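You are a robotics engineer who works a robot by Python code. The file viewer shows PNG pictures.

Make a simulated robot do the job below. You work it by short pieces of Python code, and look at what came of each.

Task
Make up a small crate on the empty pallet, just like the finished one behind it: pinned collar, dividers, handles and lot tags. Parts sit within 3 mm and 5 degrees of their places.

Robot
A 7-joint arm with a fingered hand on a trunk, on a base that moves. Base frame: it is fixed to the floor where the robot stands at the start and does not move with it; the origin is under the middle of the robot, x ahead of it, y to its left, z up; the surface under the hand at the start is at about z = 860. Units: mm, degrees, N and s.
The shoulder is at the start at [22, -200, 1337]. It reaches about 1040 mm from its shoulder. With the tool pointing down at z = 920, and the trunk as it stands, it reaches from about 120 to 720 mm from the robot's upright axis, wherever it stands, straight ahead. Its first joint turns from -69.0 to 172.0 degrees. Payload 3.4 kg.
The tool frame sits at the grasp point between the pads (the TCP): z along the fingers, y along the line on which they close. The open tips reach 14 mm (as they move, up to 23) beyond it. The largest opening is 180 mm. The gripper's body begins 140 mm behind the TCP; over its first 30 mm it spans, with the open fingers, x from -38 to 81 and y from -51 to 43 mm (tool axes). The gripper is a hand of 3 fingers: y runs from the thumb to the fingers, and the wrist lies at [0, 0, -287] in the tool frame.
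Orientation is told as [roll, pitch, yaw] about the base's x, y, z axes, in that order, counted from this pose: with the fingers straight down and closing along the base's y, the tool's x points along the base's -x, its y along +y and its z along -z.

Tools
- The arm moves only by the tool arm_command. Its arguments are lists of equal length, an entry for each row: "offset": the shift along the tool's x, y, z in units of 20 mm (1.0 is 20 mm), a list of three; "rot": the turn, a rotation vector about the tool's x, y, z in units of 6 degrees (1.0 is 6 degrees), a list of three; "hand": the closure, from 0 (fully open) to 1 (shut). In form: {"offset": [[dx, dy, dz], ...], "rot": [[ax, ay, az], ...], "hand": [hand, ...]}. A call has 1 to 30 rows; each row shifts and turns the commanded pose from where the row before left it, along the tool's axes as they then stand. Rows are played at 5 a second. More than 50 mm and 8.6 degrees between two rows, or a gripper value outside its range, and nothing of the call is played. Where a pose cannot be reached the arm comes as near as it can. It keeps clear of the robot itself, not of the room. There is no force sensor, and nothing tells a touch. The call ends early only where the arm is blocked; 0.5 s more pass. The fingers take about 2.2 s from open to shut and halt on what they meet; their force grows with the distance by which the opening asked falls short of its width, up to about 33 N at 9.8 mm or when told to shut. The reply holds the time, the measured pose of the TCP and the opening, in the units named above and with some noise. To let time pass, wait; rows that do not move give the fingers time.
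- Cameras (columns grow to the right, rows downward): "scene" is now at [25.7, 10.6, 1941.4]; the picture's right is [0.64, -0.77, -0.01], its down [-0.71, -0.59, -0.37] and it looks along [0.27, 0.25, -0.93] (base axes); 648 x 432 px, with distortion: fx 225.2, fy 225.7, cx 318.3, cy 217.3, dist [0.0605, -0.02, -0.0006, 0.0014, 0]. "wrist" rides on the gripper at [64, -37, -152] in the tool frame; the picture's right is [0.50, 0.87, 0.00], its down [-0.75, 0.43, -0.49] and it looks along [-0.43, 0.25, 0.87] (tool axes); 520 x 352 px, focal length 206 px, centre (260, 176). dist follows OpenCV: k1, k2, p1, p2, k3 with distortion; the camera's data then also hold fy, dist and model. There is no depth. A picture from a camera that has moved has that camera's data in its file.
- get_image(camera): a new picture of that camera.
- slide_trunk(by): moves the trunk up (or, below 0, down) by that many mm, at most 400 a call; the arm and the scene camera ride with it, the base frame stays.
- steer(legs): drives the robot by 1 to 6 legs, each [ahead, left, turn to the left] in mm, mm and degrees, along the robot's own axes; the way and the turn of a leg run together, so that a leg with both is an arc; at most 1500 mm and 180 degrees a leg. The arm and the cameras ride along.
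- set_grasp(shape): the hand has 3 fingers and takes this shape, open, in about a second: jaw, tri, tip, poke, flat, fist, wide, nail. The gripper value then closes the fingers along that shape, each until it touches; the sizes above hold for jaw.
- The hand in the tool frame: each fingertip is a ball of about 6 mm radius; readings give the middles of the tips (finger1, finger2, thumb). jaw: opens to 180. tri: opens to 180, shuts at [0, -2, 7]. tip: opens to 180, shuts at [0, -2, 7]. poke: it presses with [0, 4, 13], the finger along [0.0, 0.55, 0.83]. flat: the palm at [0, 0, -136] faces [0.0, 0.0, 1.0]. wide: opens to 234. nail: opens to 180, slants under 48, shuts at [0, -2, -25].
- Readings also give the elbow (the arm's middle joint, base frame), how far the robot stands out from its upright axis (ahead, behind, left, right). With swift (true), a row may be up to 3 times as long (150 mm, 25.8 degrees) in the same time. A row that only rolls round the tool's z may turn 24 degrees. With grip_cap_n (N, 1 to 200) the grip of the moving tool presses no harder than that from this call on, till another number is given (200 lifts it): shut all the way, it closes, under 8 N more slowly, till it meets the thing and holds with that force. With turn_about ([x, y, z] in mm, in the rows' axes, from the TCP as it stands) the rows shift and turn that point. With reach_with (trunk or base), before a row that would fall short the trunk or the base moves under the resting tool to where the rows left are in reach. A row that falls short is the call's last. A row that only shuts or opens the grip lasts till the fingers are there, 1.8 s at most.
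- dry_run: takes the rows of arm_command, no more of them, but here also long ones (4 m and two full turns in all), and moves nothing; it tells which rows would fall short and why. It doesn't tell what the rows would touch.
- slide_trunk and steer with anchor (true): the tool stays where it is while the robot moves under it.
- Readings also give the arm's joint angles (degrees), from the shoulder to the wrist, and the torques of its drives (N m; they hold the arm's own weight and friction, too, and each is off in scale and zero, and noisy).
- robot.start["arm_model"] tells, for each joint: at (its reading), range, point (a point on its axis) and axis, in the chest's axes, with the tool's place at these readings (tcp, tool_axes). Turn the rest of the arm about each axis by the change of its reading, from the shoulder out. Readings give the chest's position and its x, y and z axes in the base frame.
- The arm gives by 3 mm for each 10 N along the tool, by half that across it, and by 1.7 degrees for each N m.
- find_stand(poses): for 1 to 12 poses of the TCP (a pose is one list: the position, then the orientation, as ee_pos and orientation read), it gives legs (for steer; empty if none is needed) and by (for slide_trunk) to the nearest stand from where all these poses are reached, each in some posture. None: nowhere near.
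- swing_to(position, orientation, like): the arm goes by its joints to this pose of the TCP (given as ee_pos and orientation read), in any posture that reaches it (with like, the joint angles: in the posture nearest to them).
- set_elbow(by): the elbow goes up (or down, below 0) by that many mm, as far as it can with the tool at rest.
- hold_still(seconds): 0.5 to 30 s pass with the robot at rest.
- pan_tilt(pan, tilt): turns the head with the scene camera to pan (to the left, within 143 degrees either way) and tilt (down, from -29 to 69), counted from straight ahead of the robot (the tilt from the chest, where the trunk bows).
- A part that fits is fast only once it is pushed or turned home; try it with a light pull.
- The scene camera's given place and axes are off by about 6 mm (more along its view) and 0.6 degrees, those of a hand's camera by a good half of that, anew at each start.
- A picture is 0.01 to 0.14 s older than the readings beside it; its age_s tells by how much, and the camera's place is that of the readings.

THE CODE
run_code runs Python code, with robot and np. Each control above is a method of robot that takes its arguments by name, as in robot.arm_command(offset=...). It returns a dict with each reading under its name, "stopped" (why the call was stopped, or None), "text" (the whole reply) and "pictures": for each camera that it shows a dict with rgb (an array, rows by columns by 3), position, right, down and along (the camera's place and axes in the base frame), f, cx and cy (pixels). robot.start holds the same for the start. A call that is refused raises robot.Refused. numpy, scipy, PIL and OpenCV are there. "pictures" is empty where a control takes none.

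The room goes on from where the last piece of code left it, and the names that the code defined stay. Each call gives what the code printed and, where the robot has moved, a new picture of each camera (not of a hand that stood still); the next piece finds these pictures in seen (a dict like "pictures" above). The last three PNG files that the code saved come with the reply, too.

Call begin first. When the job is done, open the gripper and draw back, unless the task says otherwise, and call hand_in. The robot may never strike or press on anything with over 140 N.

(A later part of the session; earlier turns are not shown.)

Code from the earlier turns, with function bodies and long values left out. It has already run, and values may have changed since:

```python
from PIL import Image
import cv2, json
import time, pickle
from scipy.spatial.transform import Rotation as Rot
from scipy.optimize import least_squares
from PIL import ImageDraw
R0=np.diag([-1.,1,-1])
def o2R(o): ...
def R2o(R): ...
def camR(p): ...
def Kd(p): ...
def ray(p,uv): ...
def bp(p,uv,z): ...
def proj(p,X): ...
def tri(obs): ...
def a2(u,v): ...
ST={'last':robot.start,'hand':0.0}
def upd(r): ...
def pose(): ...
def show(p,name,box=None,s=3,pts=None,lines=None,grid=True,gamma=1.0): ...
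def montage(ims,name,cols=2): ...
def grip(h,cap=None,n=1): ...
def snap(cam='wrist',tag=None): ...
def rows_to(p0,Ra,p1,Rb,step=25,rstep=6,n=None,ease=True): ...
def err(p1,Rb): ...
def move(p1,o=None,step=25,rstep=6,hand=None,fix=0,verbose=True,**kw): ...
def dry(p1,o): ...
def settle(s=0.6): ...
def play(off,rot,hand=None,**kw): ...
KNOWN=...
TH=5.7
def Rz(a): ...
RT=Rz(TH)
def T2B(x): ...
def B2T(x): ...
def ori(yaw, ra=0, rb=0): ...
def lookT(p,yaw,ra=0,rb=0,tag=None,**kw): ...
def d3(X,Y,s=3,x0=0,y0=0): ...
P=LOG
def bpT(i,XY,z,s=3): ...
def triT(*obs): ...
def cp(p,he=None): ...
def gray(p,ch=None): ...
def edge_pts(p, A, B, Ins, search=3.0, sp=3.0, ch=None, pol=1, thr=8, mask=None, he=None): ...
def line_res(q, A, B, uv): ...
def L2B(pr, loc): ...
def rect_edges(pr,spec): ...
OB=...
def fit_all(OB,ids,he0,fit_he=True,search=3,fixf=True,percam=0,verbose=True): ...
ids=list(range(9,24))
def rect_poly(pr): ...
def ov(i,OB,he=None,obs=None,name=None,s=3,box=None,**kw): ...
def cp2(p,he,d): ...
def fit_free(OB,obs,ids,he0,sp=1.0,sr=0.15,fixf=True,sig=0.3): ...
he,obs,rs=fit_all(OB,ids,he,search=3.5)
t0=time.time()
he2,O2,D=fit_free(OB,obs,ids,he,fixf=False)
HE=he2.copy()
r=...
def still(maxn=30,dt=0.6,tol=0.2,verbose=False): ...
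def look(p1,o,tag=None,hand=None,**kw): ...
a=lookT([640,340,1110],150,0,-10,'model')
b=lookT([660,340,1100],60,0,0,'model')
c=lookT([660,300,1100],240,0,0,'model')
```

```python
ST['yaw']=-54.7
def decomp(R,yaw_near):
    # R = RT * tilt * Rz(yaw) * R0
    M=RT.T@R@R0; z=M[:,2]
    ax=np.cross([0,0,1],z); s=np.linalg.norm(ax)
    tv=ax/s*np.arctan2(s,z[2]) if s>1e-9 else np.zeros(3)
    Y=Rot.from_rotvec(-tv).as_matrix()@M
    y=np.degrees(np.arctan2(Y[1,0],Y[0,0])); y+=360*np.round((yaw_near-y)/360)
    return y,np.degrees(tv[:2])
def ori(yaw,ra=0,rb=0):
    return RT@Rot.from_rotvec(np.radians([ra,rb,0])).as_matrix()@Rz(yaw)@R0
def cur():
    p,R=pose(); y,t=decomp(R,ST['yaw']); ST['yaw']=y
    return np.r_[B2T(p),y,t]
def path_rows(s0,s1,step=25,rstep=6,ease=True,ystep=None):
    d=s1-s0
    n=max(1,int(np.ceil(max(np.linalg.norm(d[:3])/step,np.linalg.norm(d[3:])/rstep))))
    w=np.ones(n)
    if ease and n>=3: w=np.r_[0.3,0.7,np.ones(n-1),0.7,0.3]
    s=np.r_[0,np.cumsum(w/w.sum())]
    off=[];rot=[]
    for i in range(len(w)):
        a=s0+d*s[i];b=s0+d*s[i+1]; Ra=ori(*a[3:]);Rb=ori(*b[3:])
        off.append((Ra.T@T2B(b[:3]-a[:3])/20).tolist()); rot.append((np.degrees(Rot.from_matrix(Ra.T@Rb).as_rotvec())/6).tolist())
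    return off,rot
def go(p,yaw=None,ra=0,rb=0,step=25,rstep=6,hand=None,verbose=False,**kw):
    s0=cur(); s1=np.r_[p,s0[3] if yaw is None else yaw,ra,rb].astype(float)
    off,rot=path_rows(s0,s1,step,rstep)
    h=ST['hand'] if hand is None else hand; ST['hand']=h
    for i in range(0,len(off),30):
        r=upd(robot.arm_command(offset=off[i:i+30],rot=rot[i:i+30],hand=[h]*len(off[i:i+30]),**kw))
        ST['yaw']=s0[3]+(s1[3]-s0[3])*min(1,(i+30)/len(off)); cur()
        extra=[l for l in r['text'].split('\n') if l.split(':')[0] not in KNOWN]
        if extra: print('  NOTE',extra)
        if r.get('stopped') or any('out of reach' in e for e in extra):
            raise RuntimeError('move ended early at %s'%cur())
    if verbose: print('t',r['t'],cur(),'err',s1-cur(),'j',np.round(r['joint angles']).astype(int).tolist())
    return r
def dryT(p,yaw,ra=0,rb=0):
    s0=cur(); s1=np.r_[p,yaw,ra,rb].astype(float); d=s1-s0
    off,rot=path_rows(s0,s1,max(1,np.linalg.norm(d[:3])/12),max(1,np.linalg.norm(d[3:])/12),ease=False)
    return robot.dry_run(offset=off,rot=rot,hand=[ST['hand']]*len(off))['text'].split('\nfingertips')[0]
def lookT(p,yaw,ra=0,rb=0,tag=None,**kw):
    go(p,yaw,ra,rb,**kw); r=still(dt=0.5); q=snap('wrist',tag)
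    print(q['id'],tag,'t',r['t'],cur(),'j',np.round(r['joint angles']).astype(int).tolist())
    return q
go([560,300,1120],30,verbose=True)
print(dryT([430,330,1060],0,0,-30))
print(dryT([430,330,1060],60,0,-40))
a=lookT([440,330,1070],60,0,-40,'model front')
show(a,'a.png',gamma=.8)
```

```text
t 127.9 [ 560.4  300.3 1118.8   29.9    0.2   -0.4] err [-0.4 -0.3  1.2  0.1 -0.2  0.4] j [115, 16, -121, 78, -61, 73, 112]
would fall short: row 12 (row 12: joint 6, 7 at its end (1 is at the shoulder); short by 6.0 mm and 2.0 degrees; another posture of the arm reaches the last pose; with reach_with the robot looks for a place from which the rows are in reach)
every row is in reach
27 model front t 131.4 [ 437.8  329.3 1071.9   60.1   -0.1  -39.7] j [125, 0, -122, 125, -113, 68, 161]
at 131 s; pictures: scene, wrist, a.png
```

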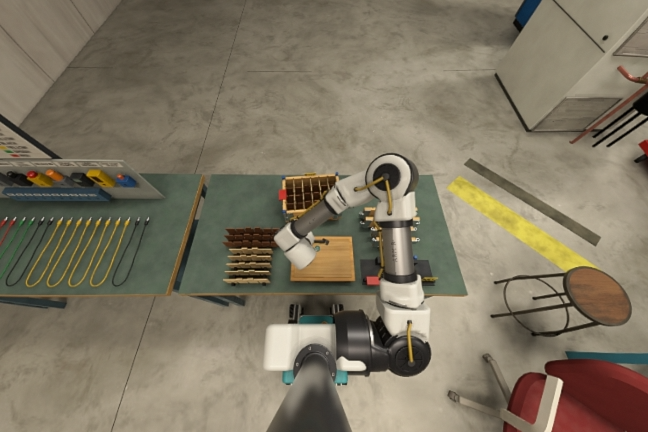

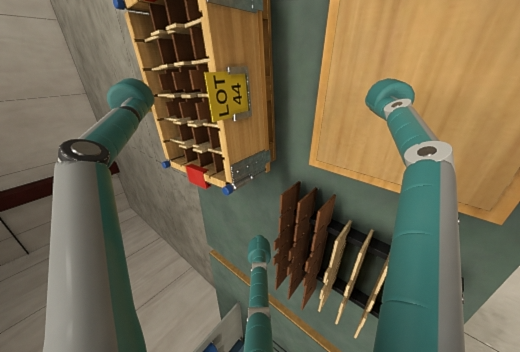

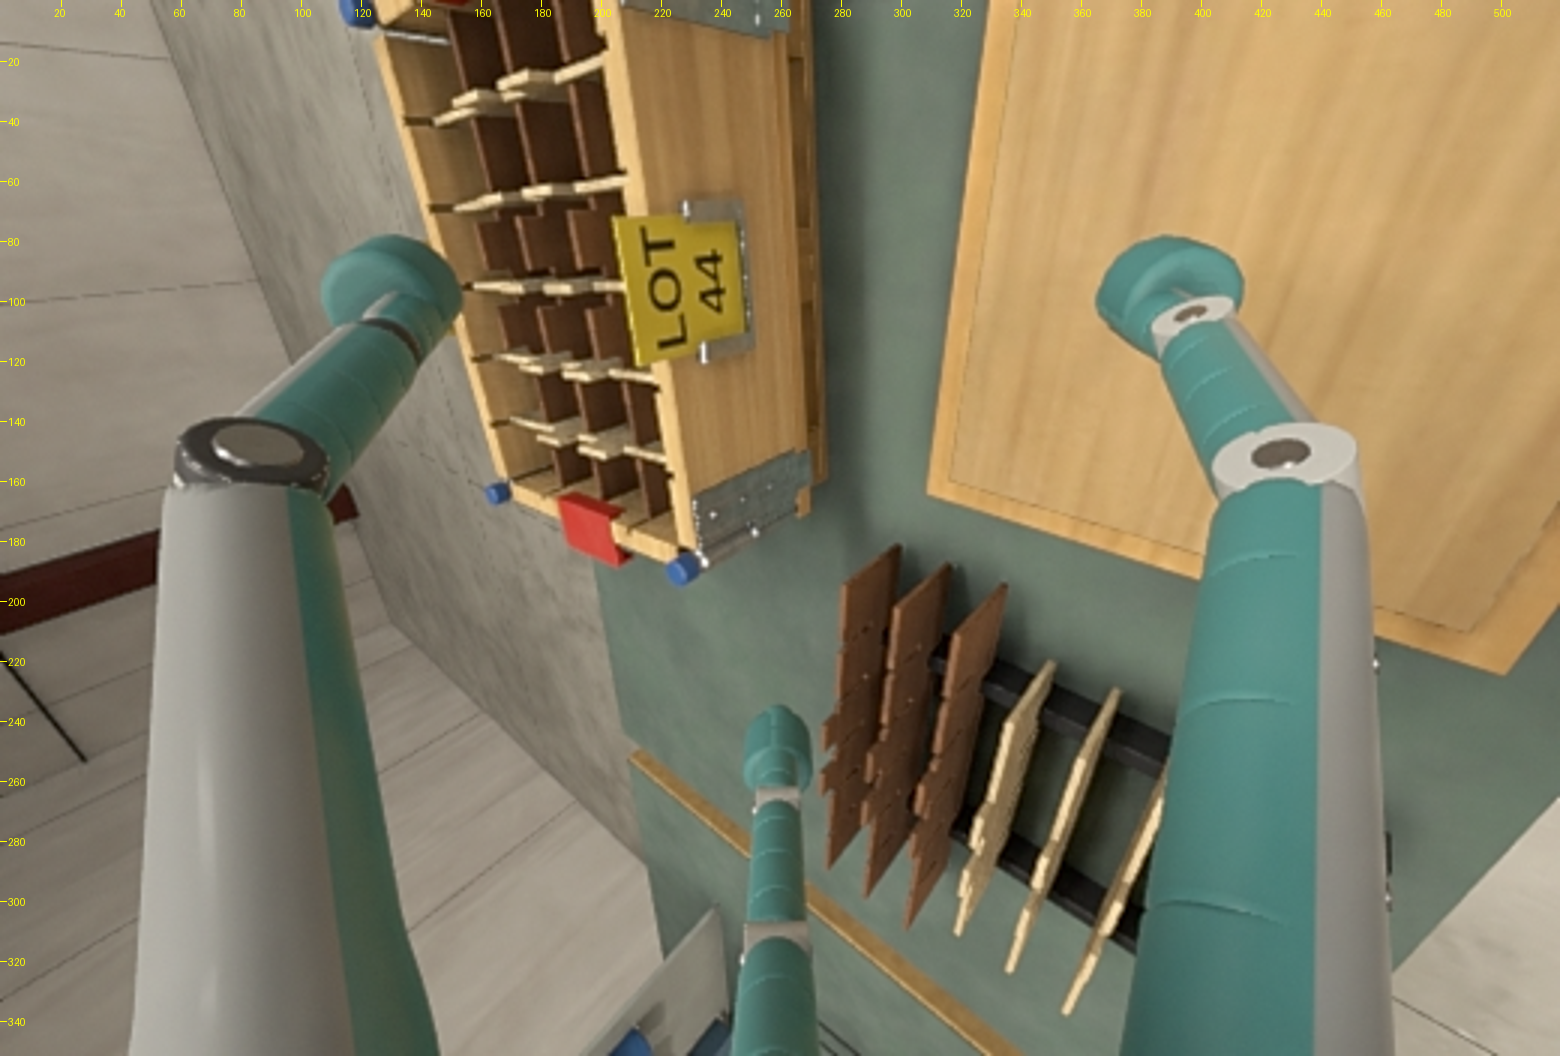

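```python
def triT(*obs,s=3):
    X,e=tri([(cp(P[i]),d3(*q,s)) for i,q in obs]); return B2T(X).round(1).tolist(),e
def bpT(i,XY,z,s=3,x0=0,y0=0): return B2T(bp(cp(P[i]),d3(*XY,s,x0,y0),z))
def prT(i,X):
    p=P[i] if isinstance(i,(int,np.integer)) else i
    return proj(cp(p),T2B(np.array(X,float).reshape(-1,3)))
print('pin near-left',triT((24,(559,578)),(25,(972,597)),(27,(680,571))))
print('pin far-left',triT((24,(436,42)),(25,(551,628)),(27,(495,493)),(26,(1193,476))))
print('groove near 1',triT((24,(672,551)),(25,(964,492)),(26,(886,42))))
print('groove far 1',triT((24,(591,56)),(25,(536,527)),(26,(1069,506))))
print('groove far 3',triT((24,(838,28)),(25,(468,327)),(26,(888,586))))
print('groove near 3',triT((24,(862,535)),(25,(977,277)),(26,(659,202))))
print('handle L in far',triT((24,(528,269)),(25,(700,572)),(26,(1103,292))))
print('handle L in near',triT((24,(555,411)),(25,(817,567)),(26,(1060,185))))
print('handle L out near',triT((24,(476,421)),(25,(821,633)),(26,(1176,126))))
print('tag top l',triT((24,(803,581)),(25,(1018,366)),(26,(708,114)),(27,(638,364))))
print('tag top r',triT((24,(934,568)),(25,(1033,187)),(26,(559,219)),(27,(613,218))))
print('pal far left',triT((24,(685,642)),(25,(1088,440)),(27,(927,493))))
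print('pal far right',triT((24,(1131,639)),(26,(228,158))))
print('pal near left',triT((24,(700,883)),(25,(1465,440)),(27,(1505,674))))
print('D1 right top',triT((24,(609,617)),(25,(1094,548)),(27,(895,600))))
print('D0 right top',triT((25,(1034,551)),(27,(843,586))))
print('D2 right top',triT((24,(592,715)),(25,(1153,550)),(27,(953,630))))
print('D0 left top',triT((24,(126,616)),(25,(966,835)),(27,(828,870))))
print('d0 left top',triT((25,(1110,805)),(27,(958,935))))
```

```text
pin near-left ([566.2, 443.7, 1005.3], [0.85, 0.28, 0.49])
pin far-left ([774.8, 463.6, 1004.4], [1.39, 0.31, 0.42, 0.75])
groove near 1 ([574.4, 393.5, 992.0], [0.34, 0.19, 0.65])
groove far 1 ([776.6, 413.9, 989.5], [0.69, 0.57, 0.36])
groove far 3 ([786.2, 320.0, 988.1], [0.53, 1.02, 0.6])
groove near 3 ([583.7, 300.8, 992.5], [0.35, 0.5, 0.72])
handle L in far ([702.9, 464.1, 948.8], [0.79, 2.46, 2.75])
handle L in near ([641.0, 443.0, 982.3], [1.97, 0.87, 1.87])
handle L out near ([638.0, 477.7, 993.0], [0.6, 0.79, 1.27])
tag top l ([569.8, 329.7, 1014.8], [0.6, 1.0, 2.3, 0.94])
tag top r ([575.9, 270.3, 1014.5], [0.2, 1.05, 0.87, 0.29])
pal far left ([475.2, 403.6, 904.6], [1.09, 1.38, 0.21])
pal far right ([475.2, 102.0, 900.1], [0.91, 1.29])
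pal near left ([254.6, 402.2, 904.7], [0.23, 0.4, 0.24])
D1 right top ([480.5, 459.6, 922.0], [10.34, 8.08, 4.19])
D0 right top ([506.7, 463.3, 932.9], [0.53, 0.54])
D2 right top ([436.4, 461.0, 934.2], [0.81, 0.31, 0.6])
D0 left top ([504.3, 744.2, 930.9], [0.49, 0.59, 0.31])
d0 left top ([396.2, 701.9, 932.4], [0.48, 0.55])
at 131 s; pictures: none, as the robot has not moved
```

```python
a=lookT([470,290,1040],90,0,-50,'model front')
b=lookT([500,200,1060],100,20,-35,'model corner')
go([420,250,1080],100)
c=lookT([368,250,1060],150,0,-12,'pallet')
show(a,'a.png',gamma=.8);show(b,'b.png',gamma=.8);show(c,'c.png')
```

```text
28 model front t 134.0 [ 469.2  290.1 1039.3   89.8    0.1  -49.8] j [118, 0, -128, 129, -132, 79, 142]
29 model corner t 137.1 [ 503.1  199.6 1061.   100.2   19.9  -35.1] j [126, 41, -138, 130, -131, 38, 100]
30 pallet t 143.3 [ 369.7  249.4 1059.6  149.9   -0.1  -11.9] j [119, 26, -120, 126, -90, 63, 37]
at 143 s; pictures: scene, wrist, a.png, b.png, c.png
```

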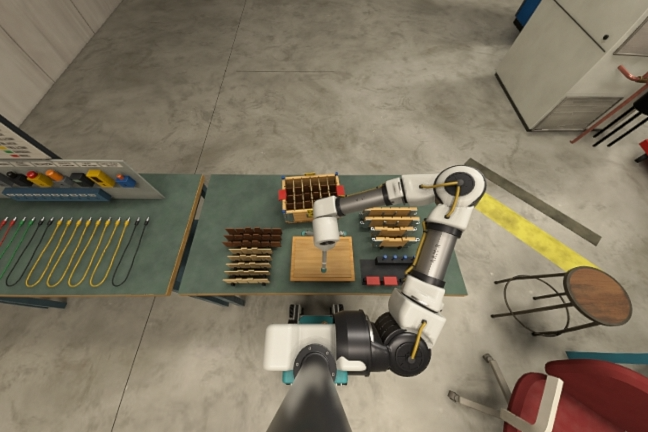

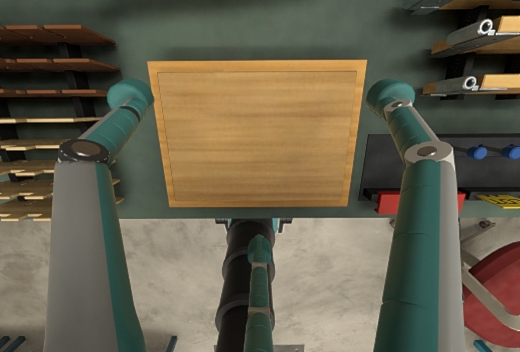

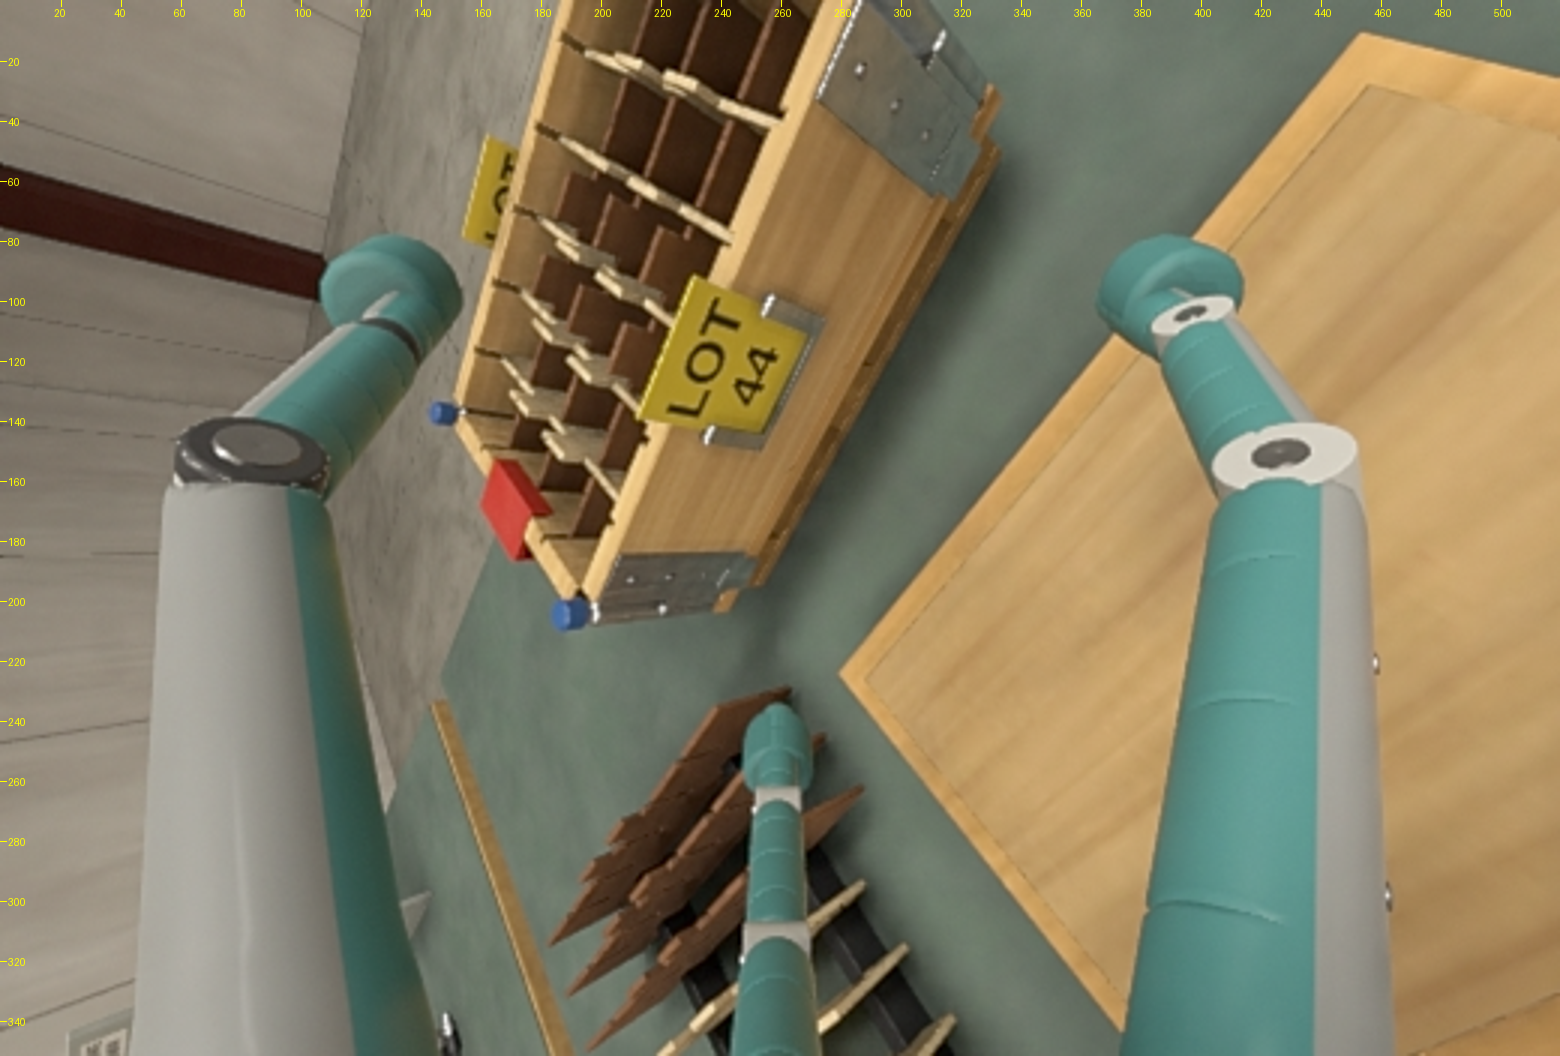

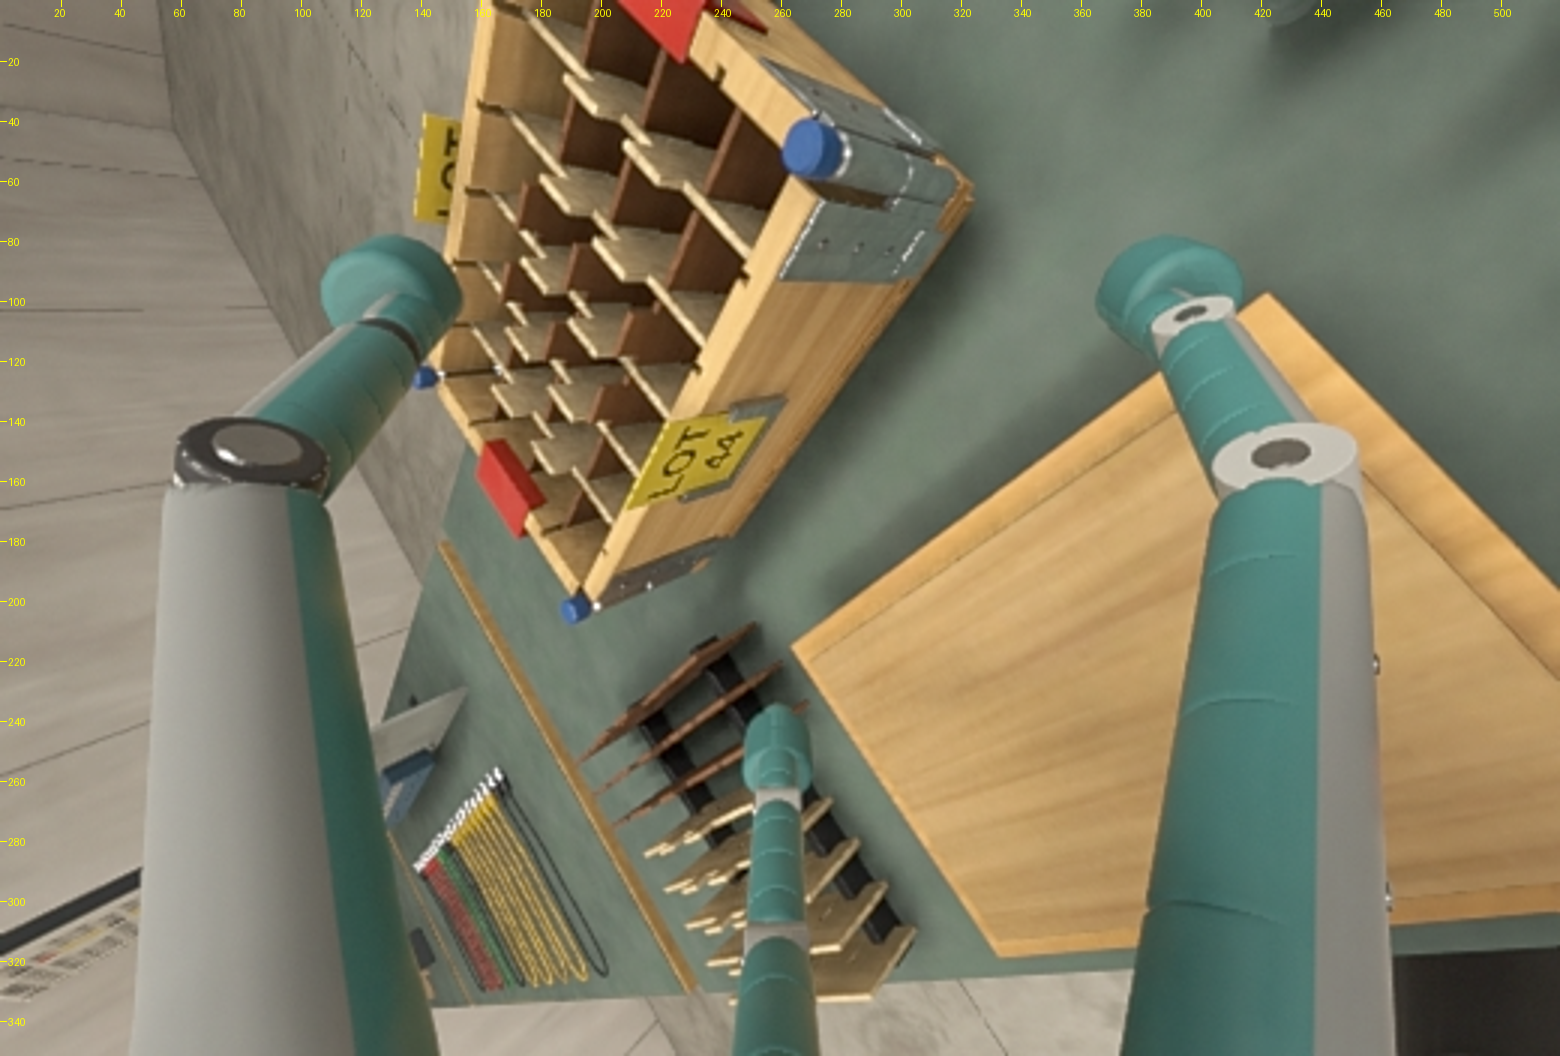

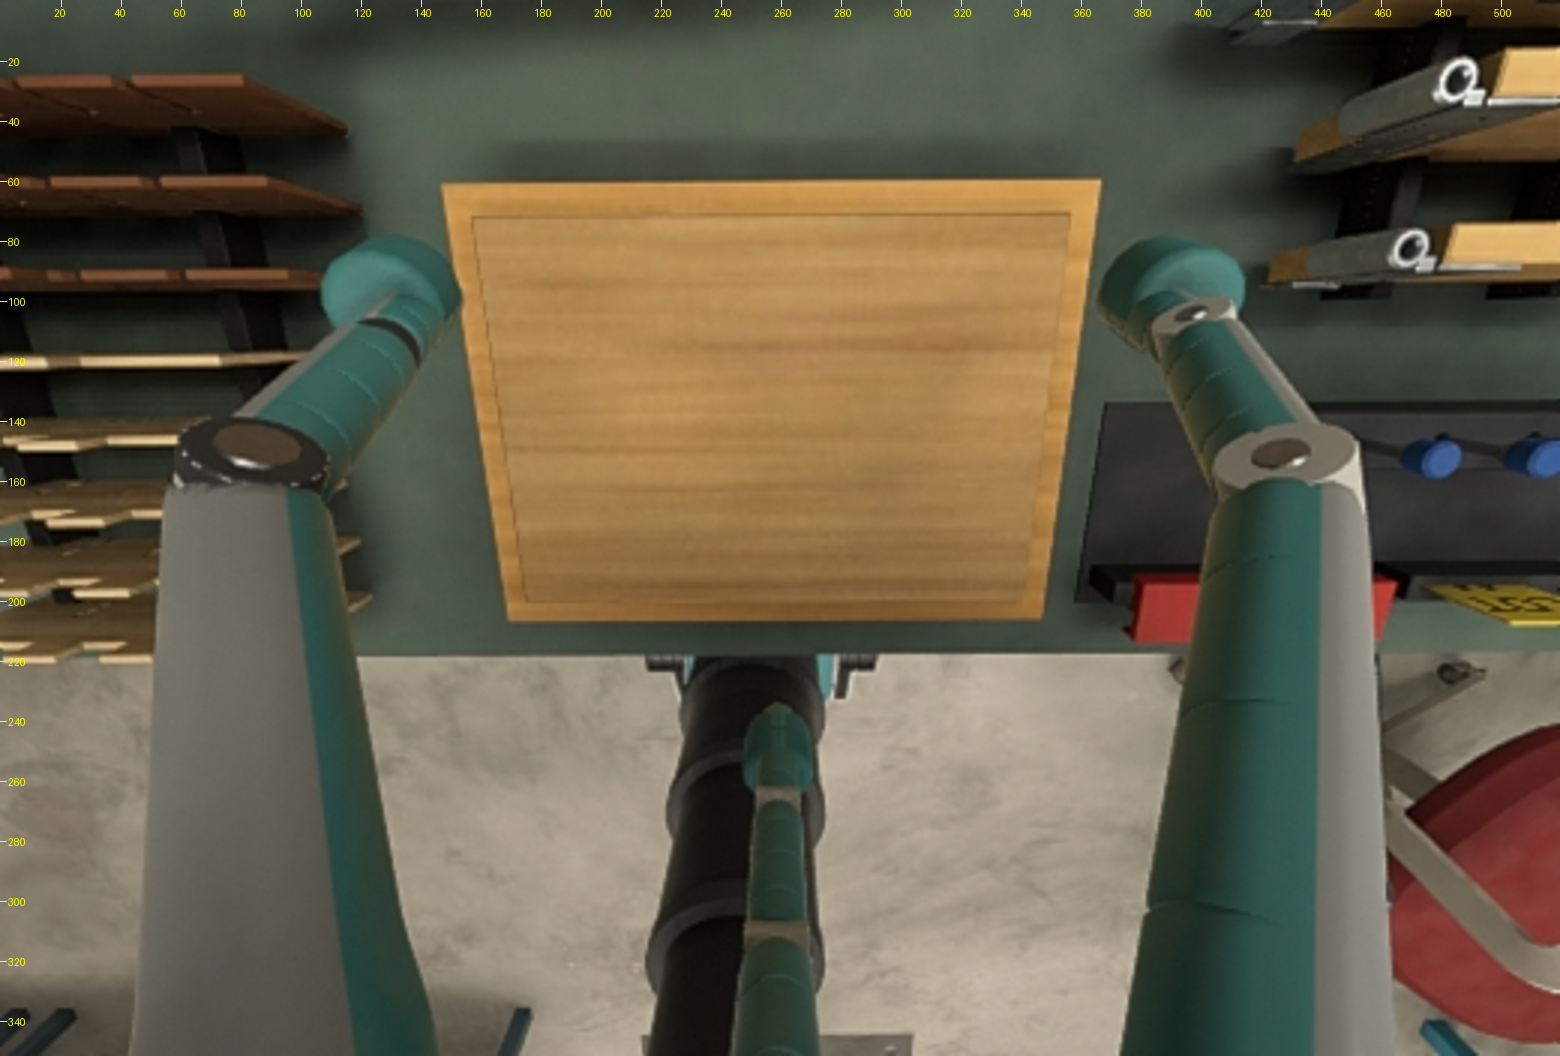

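```python
PV=[30]
for p_,y,ra,rb in [([368,230,1060],60,12,0),([368,270,1060],240,-12,0),([440,170,1010],150,0,0),([440,340,1010],150,0,0),([330,170,1010],60,0,0),([330,350,1010],240,0,0),([300,200,1010],290,0,0),([420,330,1010],210,0,0)]:
    try: PV.append(lookT(p_,y,ra,rb,'pallet')['id'])
    except RuntimeError as e: print(e)
montage([show(P[i],None,s=1.5,grid=False) for i in PV[1:]],'a.png')
```

```text
31 pallet t 148.0 [ 368.5  230.2 1059.2   60.4   12.1   -0.2] j [117, 41, -124, 122, -77, 55, 101]
32 pallet t 156.8 [ 367.6  270.8 1059.6  239.8  -11.9    0.1] j [108, 18, -111, 110, -79, 82, -63]
33 pallet t 161.6 [ 441.   168.  1010.   149.9   -0.2    0.4] j [108, 39, -121, 108, -83, 68, 5]
34 pallet t 164.5 [ 438.3  341.4 1010.2  150.    -0.2   -0.1] j [105, 15, -114, 97, -78, 69, 17]
35 pallet t 169.2 [ 330.2  170.2 1010.6   60.3    0.4   -0.3] j [114, 41, -124, 128, -88, 65, 111]
36 pallet t 177.2 [ 330.2  348.1 1009.5  240.    -0.2    0.5] j [103, 14, -110, 112, -84, 70, -55]
37 pallet t 180.6 [ 300.7  199.1 1009.6  290.     0.3   -0.4] j [107, 38, -116, 131, -91, 70, -109]
38 pallet t 185.3 [ 419.7  330.5 1009.8  209.9   -0.4    0.1] j [103, 17, -112, 100, -81, 71, -40]
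at 185 s; pictures: scene, wrist
```

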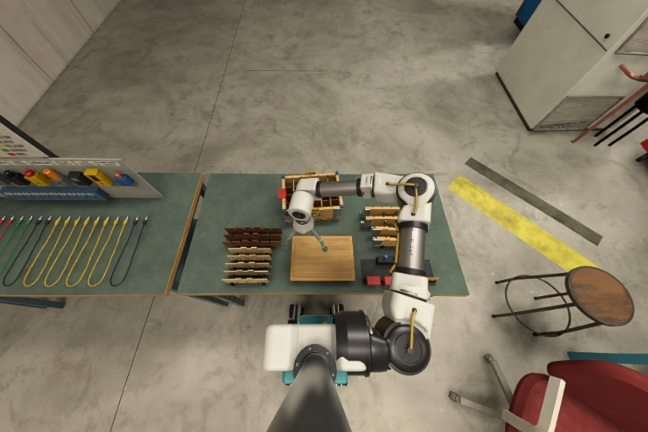

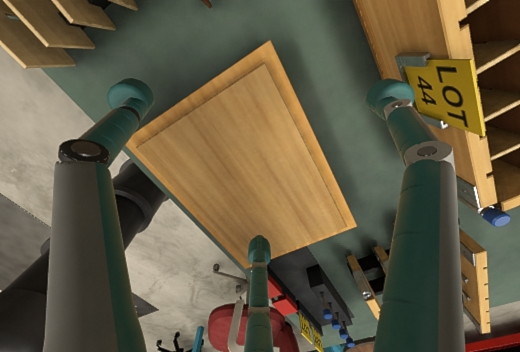

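```python
go([400,260,1090],180)
HE0=HE.copy()
def avgcam(p):
    # blend the picture's own pose with the pose implied by the TCP reading (independent noise)
    if p.get('cam')!='wrist' or p.get('avg'): return p
    r=p['read']; R=o2R(r['orientation']); pos=np.array(r['ee_pos'])+R@CT
    Rc=camR(p); Rr=R@CR
    if np.linalg.norm(pos-p['position'])>5: return p
    rv=Rot.from_matrix(Rr@Rc.T).as_rotvec()
    Rm=Rot.from_rotvec(rv/2).as_matrix()@Rc
    p['raw']=(p['position'].copy(),Rc.copy()); p['position']=(pos+p['position'])/2; p['right'],p['down'],p['along']=Rm.T; p['avg']=True
    return p
W=[p for p in P if p['cam']=='wrist' and p['id']>=9]
CT=np.mean([o2R(p['read']['orientation']).T@(p['position']-np.array(p['read']['ee_pos'])) for p in W],0)
CR=Rot.from_matrix([o2R(p['read']['orientation']).T@camR(p) for p in W]).mean().as_matrix()
print(CT.round(2).tolist(),CR.T.round(4).tolist())
for p in W: avgcam(p)
_snap=snap
def snap(cam='wrist',tag=None): return avgcam(_snap(cam,tag))
OP={'deck':[np.array([365,252,902,0.4,220,301.]),[('a+',-140,140),('a-',-140,140),('b+',-100,100),('b-',-100,100)],1]}
def visible_side(q,A,B,I):
    # True if the side face under this edge is seen from the camera
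    t=(B-A)/np.linalg.norm(B-A); n=A-I; n-=t*(n@t); n[2]=0
    return (q['position']-A)@n>0
def collect(OB,ids,he,search,hidden_only=()):
    obs=[]
    for i in ids:
        q=cp(P[i],he)
        for k,(pr,spec,pol) in OB.items():
            for j,(A,B,I) in enumerate(rect_edges(pr,spec)):
                if k in hidden_only and visible_side(q,A,B,I): continue
                uv=edge_pts(P[i],A,B,I,search=search,pol=pol,he=he)
                if len(uv)>1: obs.append((i,k,j,uv))
    return obs
ids2=[27,28,29]+PV
for it in range(2):
    obs2=collect(OP,ids2,HE,3.5,('deck',))
    he3,O3,D3=fit_free(OP,obs2,ids2,HE,sp=.45,sr=.06)
    OP['deck'][0]=O3['deck']; print(O3['deck'].round(2).tolist())
print(D3.round(2))
montage([ov(i,OP,he3,obs2,s=1.5,grid=False) for i in PV[1:5]],'a.png')
montage([ov(i,OP,he3,obs2,s=1.5,grid=False) for i in PV[5:]],'b.png')
```

```text
[63.96, -37.24, -152.53] [[0.5003, 0.8658, 0.0001], [-0.7537, 0.4357, -0.492], [-0.4261, 0.2461, 0.8706]]
HE [1.0, -0.64, 2.5, -0.23, -0.01, -0.31, -0.0] sd [0.51, 0.62, 0.62, 0.09, 0.09, 0.1, 0.01] med 0.078
[365.29, 253.05, 904.64, 0.53, 220.32, 300.18]
HE [0.99, -0.61, 2.48, -0.23, -0.01, -0.31, -0.0] sd [0.51, 0.62, 0.62, 0.09, 0.09, 0.1, 0.01] med 0.077
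[365.27, 253.05, 904.68, 0.53, 220.3, 300.14]
[[ 0.2 -0.2 -0.3 -0.  -0.  -0. ]
 [ 0.1  0.2  0.3  0.  -0.  -0. ]
 [-0.2 -0.1 -0.2 -0.   0.   0. ]
 [-0.2  0.2 -0.3  0.   0.  -0. ]
 [ 0.1  0.   0.1  0.  -0.  -0. ]
 [ 0.4  0.   0.1 -0.  -0.1  0. ]
 [-0.2  0.1  0.1  0.   0.   0. ]
 [-0.2 -0.2  0.6 -0.1  0.  -0. ]
 [ 0.  -0.2 -0.1 -0.  -0.  -0. ]
 [-0.1  0.1 -0.1  0.   0.  -0. ]
 [-0.2 -0.2 -0.1 -0.   0.  -0. ]
 [ 0.2  0.3 -0.1  0.  -0.   0. ]]
at 188 s; pictures: scene, wrist, a.png, b.png
```

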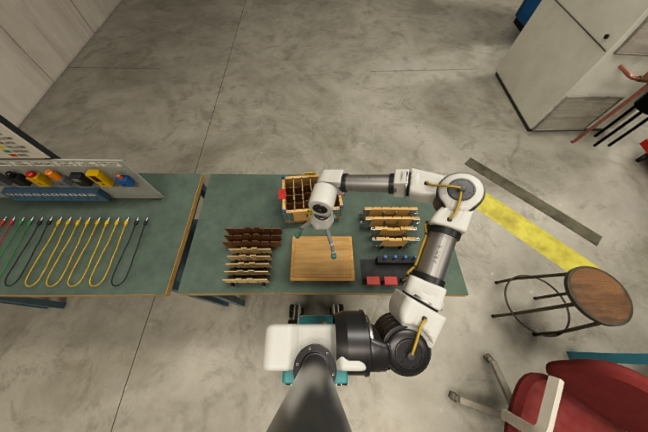

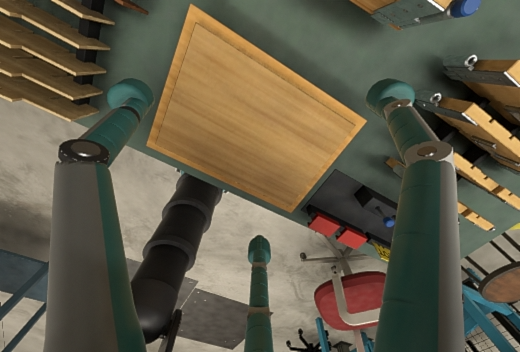

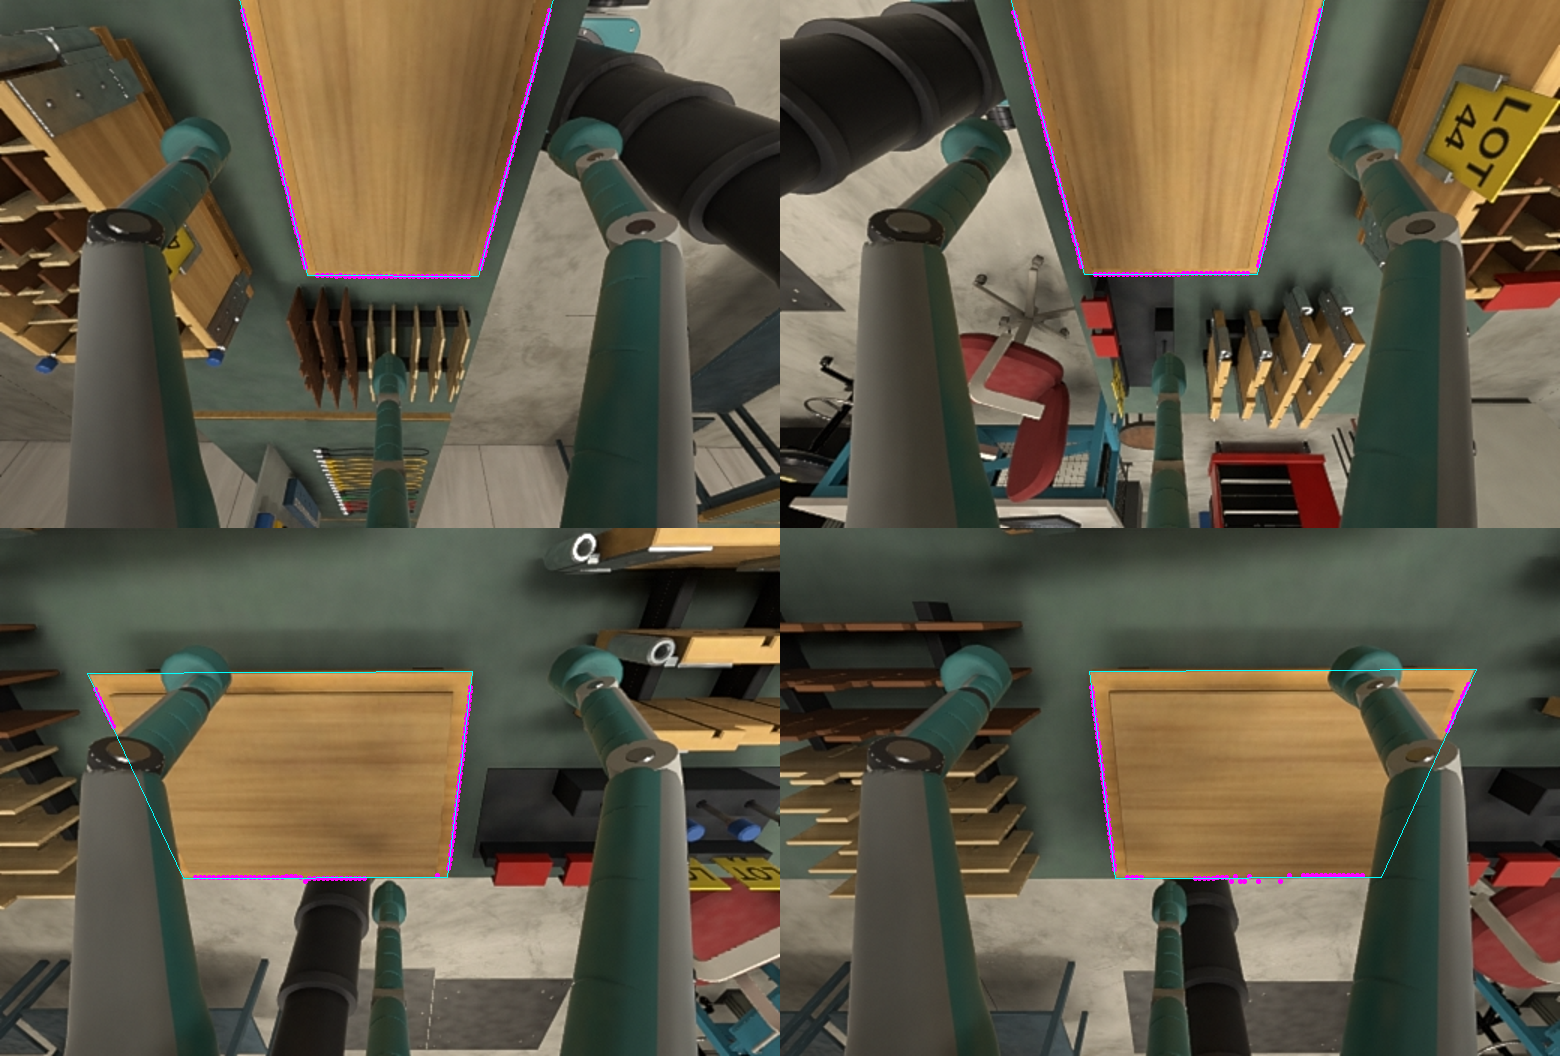

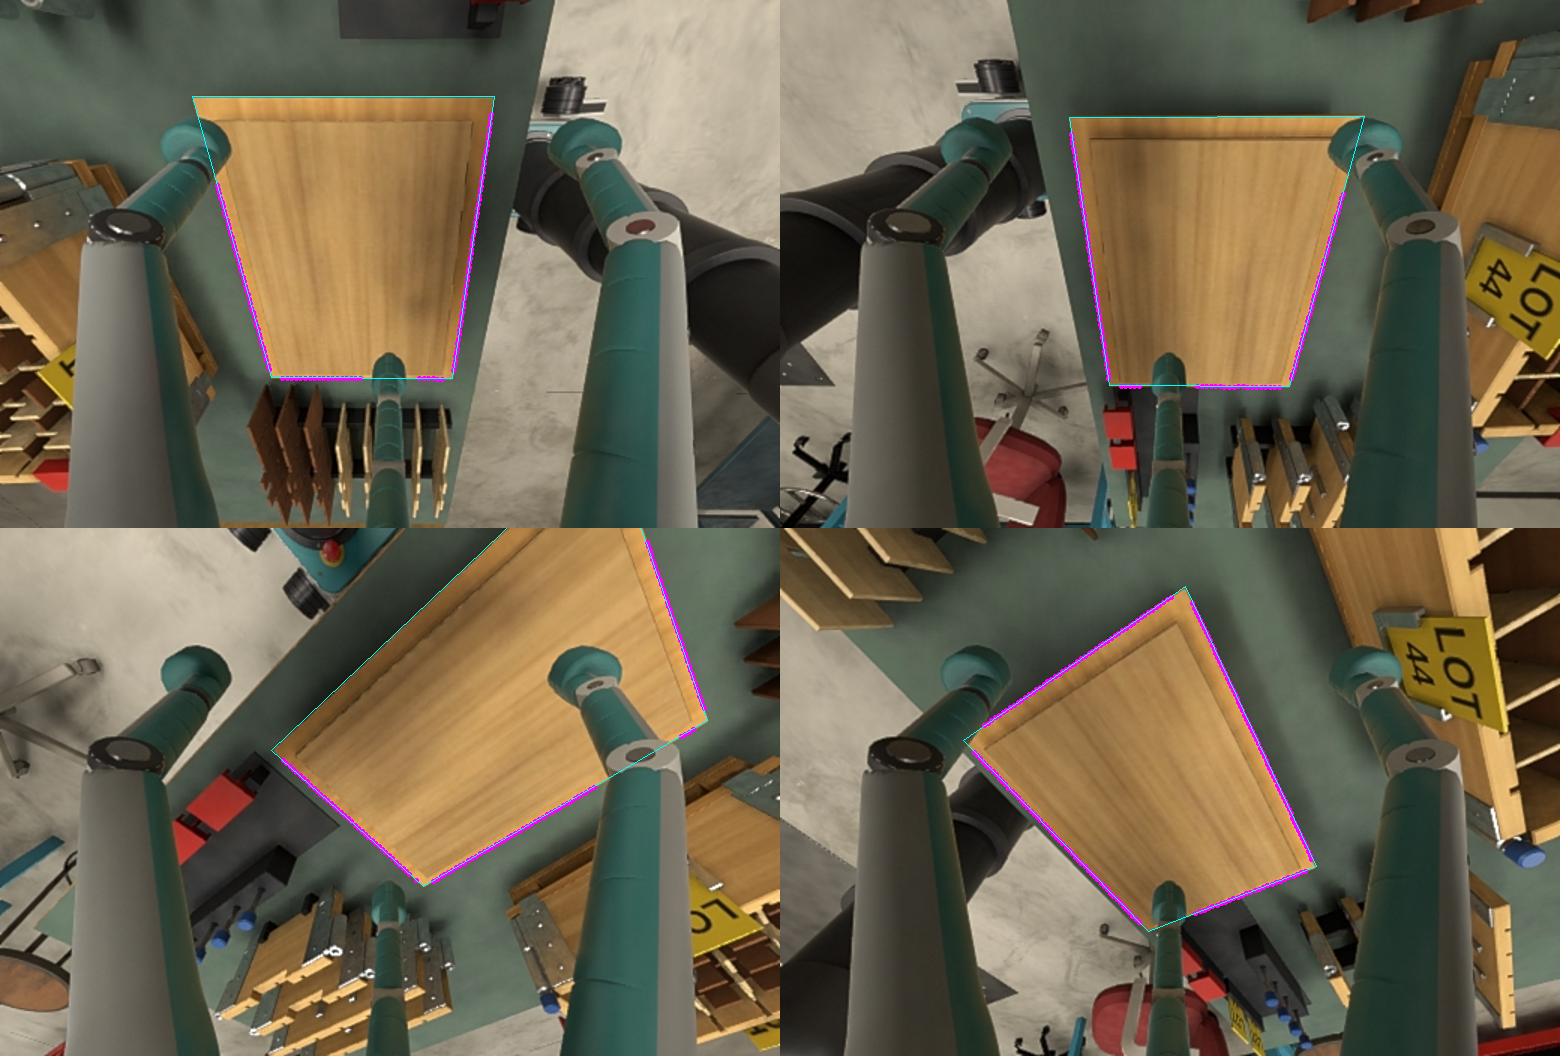

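```python
def reframe(dth):
    global TH,RT
    TH+=dth; RT=Rz(TH)
    for O in (OB,OP):
        for k in O:
            pr=O[k][0]; pr[:3]=Rz(-dth)@pr[:3]; pr[3]-=dth
reframe(0.5)
def squeeze(uv):
    # robust line through edge points -> two end points
    if len(uv)<3: return uv,1.
    c=uv.mean(0); t=np.linalg.svd(uv-c)[2][0]; n=np.array([-t[1],t[0]])
    s=(uv-c)@t; d=(uv-c)@n
    from scipy.stats import theilslopes
    m,b,_,_=theilslopes(d,s) if len(s)>5 else (0,np.median(d),0,0)
    ok=np.abs(d-m*s-b)<0.5
    if ok.sum()<max(2,.5*len(s)): return None,0
    if ok.sum()>4: m,b=np.polyfit(s[ok],d[ok],1)
    s0,s1=np.percentile(s[ok],[15,85])
    return np.array([c+t*x+n*(m*x+b) for x in (s0,s1)]),min(1.,np.sqrt(ok.sum()/12))
def joint(OBS,obs,he0,sp=.45,sr=.06,sig=.15,fit_he=True,prior=None):
    ob=[]
    for i,k,j,uv in obs:
        e,w=squeeze(uv)
        if e is not None and len(e)==2: ob.append((i,k,j,e,w))
    ids=sorted({o[0] for o in ob}); keys=list(OBS); nk=len(keys)
    x0=np.r_[he0[:6],np.concatenate([OBS[k][0] for k in keys]),np.zeros(6*len(ids))]
    ii=np.array([ids.index(o[0]) for o in ob]); UV=np.array([o[3] for o in ob]); w=np.array([o[4] for o in ob])
    Rc=np.array([Rot.from_matrix(camR(P[i])).as_matrix() for i in ids]); pc=np.array([P[i]['position'] for i in ids])
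    dirs=np.concatenate([(UV-[260,176])/205.9,np.ones(UV.shape[:2]+(1,))],2)
    def f(x):
        he=x[:6] if fit_he else he0[:6]; D=x[6+6*nk:].reshape(-1,6)
        R=Rot.from_rotvec(np.radians(D[:,3:])).as_matrix()@Rc@Rot.from_rotvec(np.radians(he[3:])).as_matrix()
        c=pc+Rc@he[:3]+D[:,:3]
        E={k:rect_edges(x[6+6*n:12+6*n],OBS[k][1]) for n,k in enumerate(keys)}
        AB=np.array([E[o[1]][o[2]][:2] for o in ob])-c[ii][:,None]
        n=np.einsum('ni,nij->nj',np.cross(AB[:,0],AB[:,1]),R[ii]); n/=np.linalg.norm(n[:,:2],axis=1,keepdims=True)
        r=(205.9*np.einsum('nkj,nj->nk',dirs,n)*w[:,None]/sig).ravel()
        r=r/(1+(r/2)**2)**.35
        return np.r_[r,(D/[sp,sp,sp,sr,sr,sr]).ravel(),(x-x0)*1e-2,[] if prior is None else prior({k:x[6+6*n:12+6*n] for n,k in enumerate(keys)})]
    s=least_squares(f,x0,max_nfev=30)
    sd=np.sqrt(np.diag(np.linalg.inv(s.jac.T@s.jac)))
    if fit_he: print('HE',s.x[:6].round(2).tolist(),'sd',sd[:6].round(2).tolist())
    for n,k in enumerate(keys):
        OBS[k][0]=s.x[6+6*n:12+6*n]; print(k,OBS[k][0].round(2).tolist(),'sd',sd[6+6*n:12+6*n].round(2).tolist())
    return np.r_[s.x[:6],0],dict(zip(ids,s.x[6+6*nk:].reshape(-1,6)))
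ALL={**OB,**OP}
obsA=collect(OB,ids,he3,2.5)+collect(OP,ids+[24,25,26]+ids2,he3,2.5,('deck',))
t0=time.time()
HE,DD=joint(ALL,obsA,he3); print(time.time()-t0)
print('mean D before drive',np.mean([DD[i] for i in DD if i<24],0).round(2).tolist(),'after',np.mean([DD[i] for i in DD if i>=24],0).round(2).tolist(),'rms',np.std(list(DD.values()),0).round(2).tolist())
for i in DD: P[i]['d']=DD[i]
_cp=cp
def cp(p,he=None):
    q=_cp(p,he)
    if p.get('cam')=='wrist' and 'd' in p and he is None:
        d=p['d']; R2=Rot.from_rotvec(np.radians(d[3:6])).as_matrix()@camR(q)
        q['position']=q['position']+d[:3]; q['right'],q['down'],q['along']=R2.T
    return q
def rectify(i,O,U,V,ur,vr,s=6,gamma=1.,grid=10):
    # picture of the plane O+u*U+v*V (table frame); u to the right, v upward
    p=P[i] if isinstance(i,(int,np.integer)) else i
    us=np.arange(ur[0],ur[1],1/s)+.5/s; vs=np.arange(vr[1],vr[0],-1/s)-.5/s
    G=np.array(O,float)+us[None,:,None]*np.array(U,float)+vs[:,None,None]*np.array(V,float)
    uv=prT(p,G.reshape(-1,3)).reshape(len(vs),len(us),2).astype(np.float32)
    im=cv2.remap(p['rgb'],uv[...,0],uv[...,1],cv2.INTER_CUBIC)
    if gamma!=1: im=(255*(im/255.)**gamma).astype(np.uint8)
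    I=Image.fromarray(im); d=ImageDraw.Draw(I)
    if grid:
        for u in np.arange(np.ceil(ur[0]/grid)*grid,ur[1],grid):
            a=(u-ur[0])*s; d.line([(a,0),(a,6)],fill=(255,255,0)); d.text((a-8,7),'%g'%u,fill=(255,255,0))
        for v in np.arange(np.ceil(vr[0]/grid)*grid,vr[1],grid):
            a=(vr[1]-v)*s; d.line([(0,a),(6,a)],fill=(255,255,0)); d.text((8,a-5),'%g'%v,fill=(255,255,0))
        d.text((I.size[0]-30,I.size[1]-12),'#%s'%p.get('id'),fill=(0,255,255))
    return I
PC=OP['deck'][0][:3].copy()
montage([rectify(i,PC,[1,0,0],[0,1,0],(60,120),(-160,-110),s=8) for i in (9,12,15,30,33,35,36,37,38)],'a.png',3)
```

```text
HE [0.89, -0.5, 2.29, -0.23, -0.02, -0.23] sd [0.14, 0.23, 0.37, 0.02, 0.02, 0.03]
S1 [442.13, -100.24, 965.63, 0.01, 14.0, 185.35] sd [0.13, 0.15, 0.43, 0.04, 0.04, 0.24]
S2 [497.08, -100.27, 965.56, 0.01, 14.11, 185.69] sd [0.15, 0.15, 0.43, 0.04, 0.04, 0.24]
L1 [551.99, -100.34, 965.58, -0.02, 14.14, 265.65] sd [0.18, 0.17, 0.44, 0.04, 0.04, 0.37]
L2 [606.82, -100.1, 965.52, -0.03, 14.12, 265.13] sd [0.25, 0.19, 0.46, 0.04, 0.05, 0.41]
mat [308.88, -110.3, 860.97, -0.03, 127.6, 341.71] sd [44.72, 0.18, 0.54, 0.04, 89.44, 0.47]
deck [367.57, 250.05, 905.35, -0.05, 219.89, 299.88] sd [0.17, 0.18, 0.46, 0.04, 0.21, 0.33]
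13.673116445541382
mean D before drive [-0.0, -0.05, -0.01, -0.02, 0.01, 0.0] after [0.0, 0.05, 0.01, 0.01, 0.0, 0.0] rms [0.34, 0.25, 0.32, 0.04, 0.04, 0.04]
at 188 s; pictures: a.png
```

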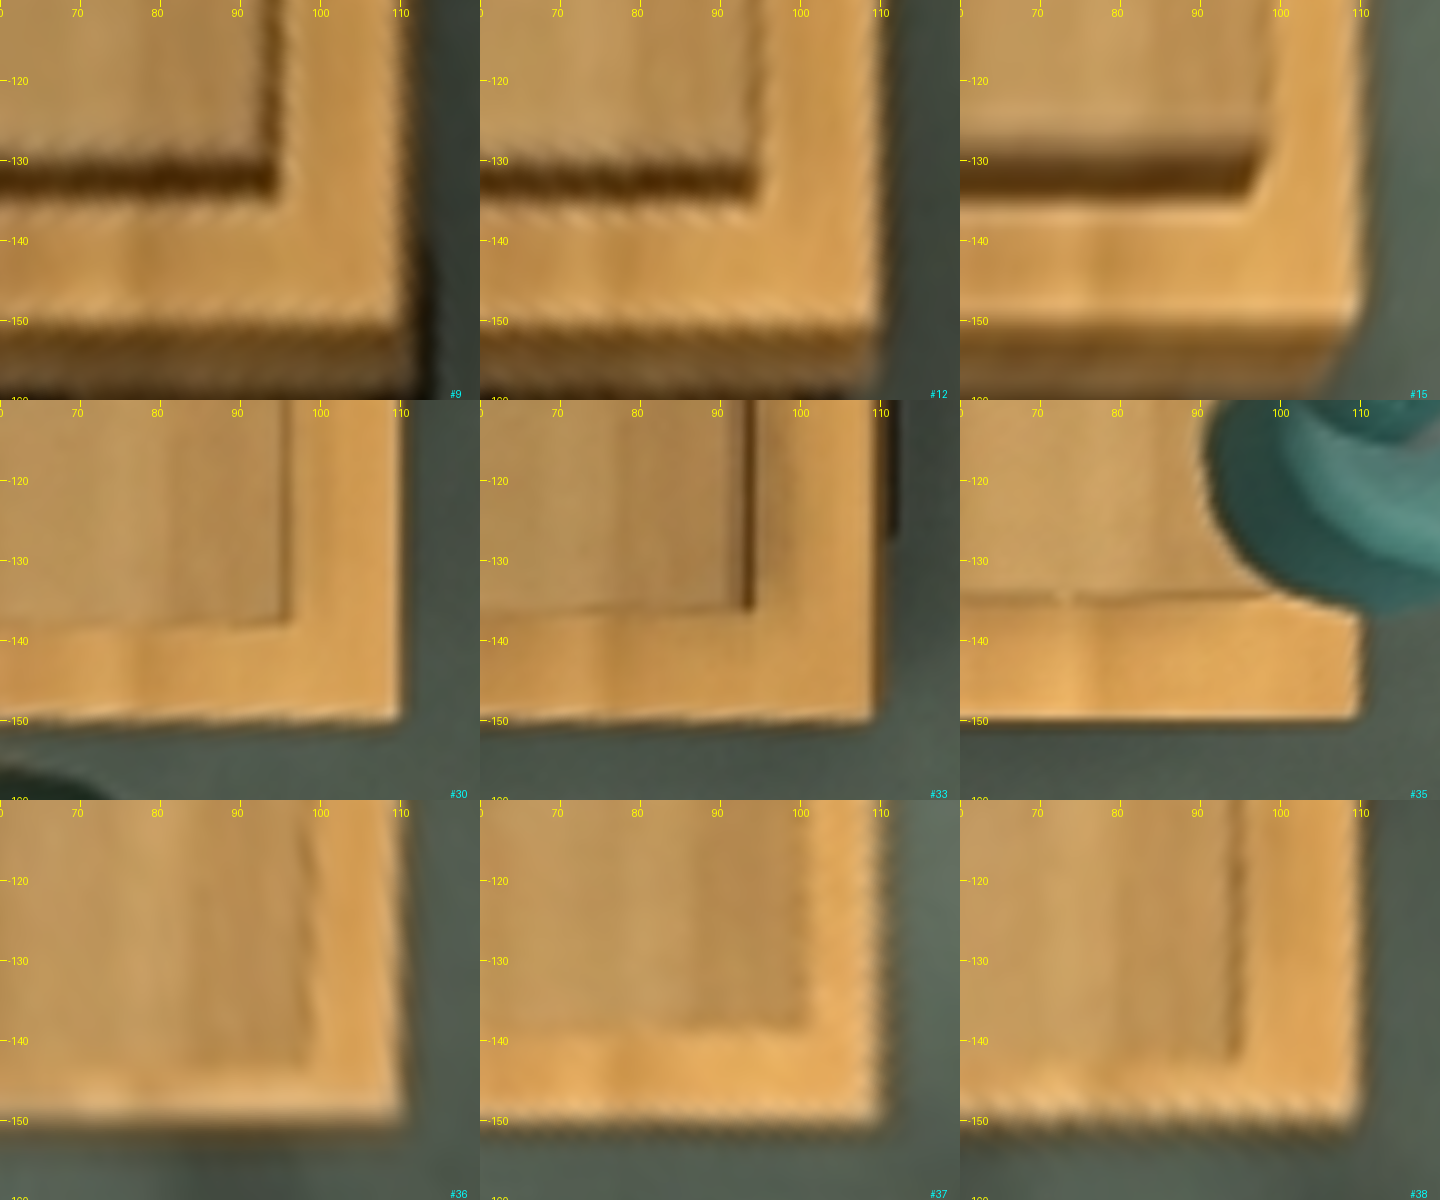

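```python
S1c=OB['S1'][0]
ims=[rectify(i,[S1c[0]-8.5,S1c[1],0],[0,-1,0],[0,0,1],(-125,125),(850,975),s=3,gamma=.8) for i in (15,17)]
ims+=[rectify(i,[S1c[0]+7,S1c[1],0],[0,-1,0],[0,0,1],(-125,125),(850,975),s=3,gamma=.8) for i in (10,11)]
ims+=[rectify(i,[OB['L2'][0][0]-8.5,S1c[1],0],[0,-1,0],[0,0,1],(-160,90),(850,975),s=3,gamma=.8) for i in (12,18)]
montage(ims,'a.png')
ims=[rectify(i,[0,S1c[1],965.6],[0,-1,0],[1,0,0],(-125,125),(425,465),s=6,gamma=.8) for i in (13,10,18,21)]
ims+=[rectify(i,[0,S1c[1],965.6],[0,-1,0],[1,0,0],(-150,100),(530,570),s=6,gamma=.8) for i in (10,18)]
montage(ims,'b.png',1)
```

```text
at 188 s; pictures: a.png, b.png
```

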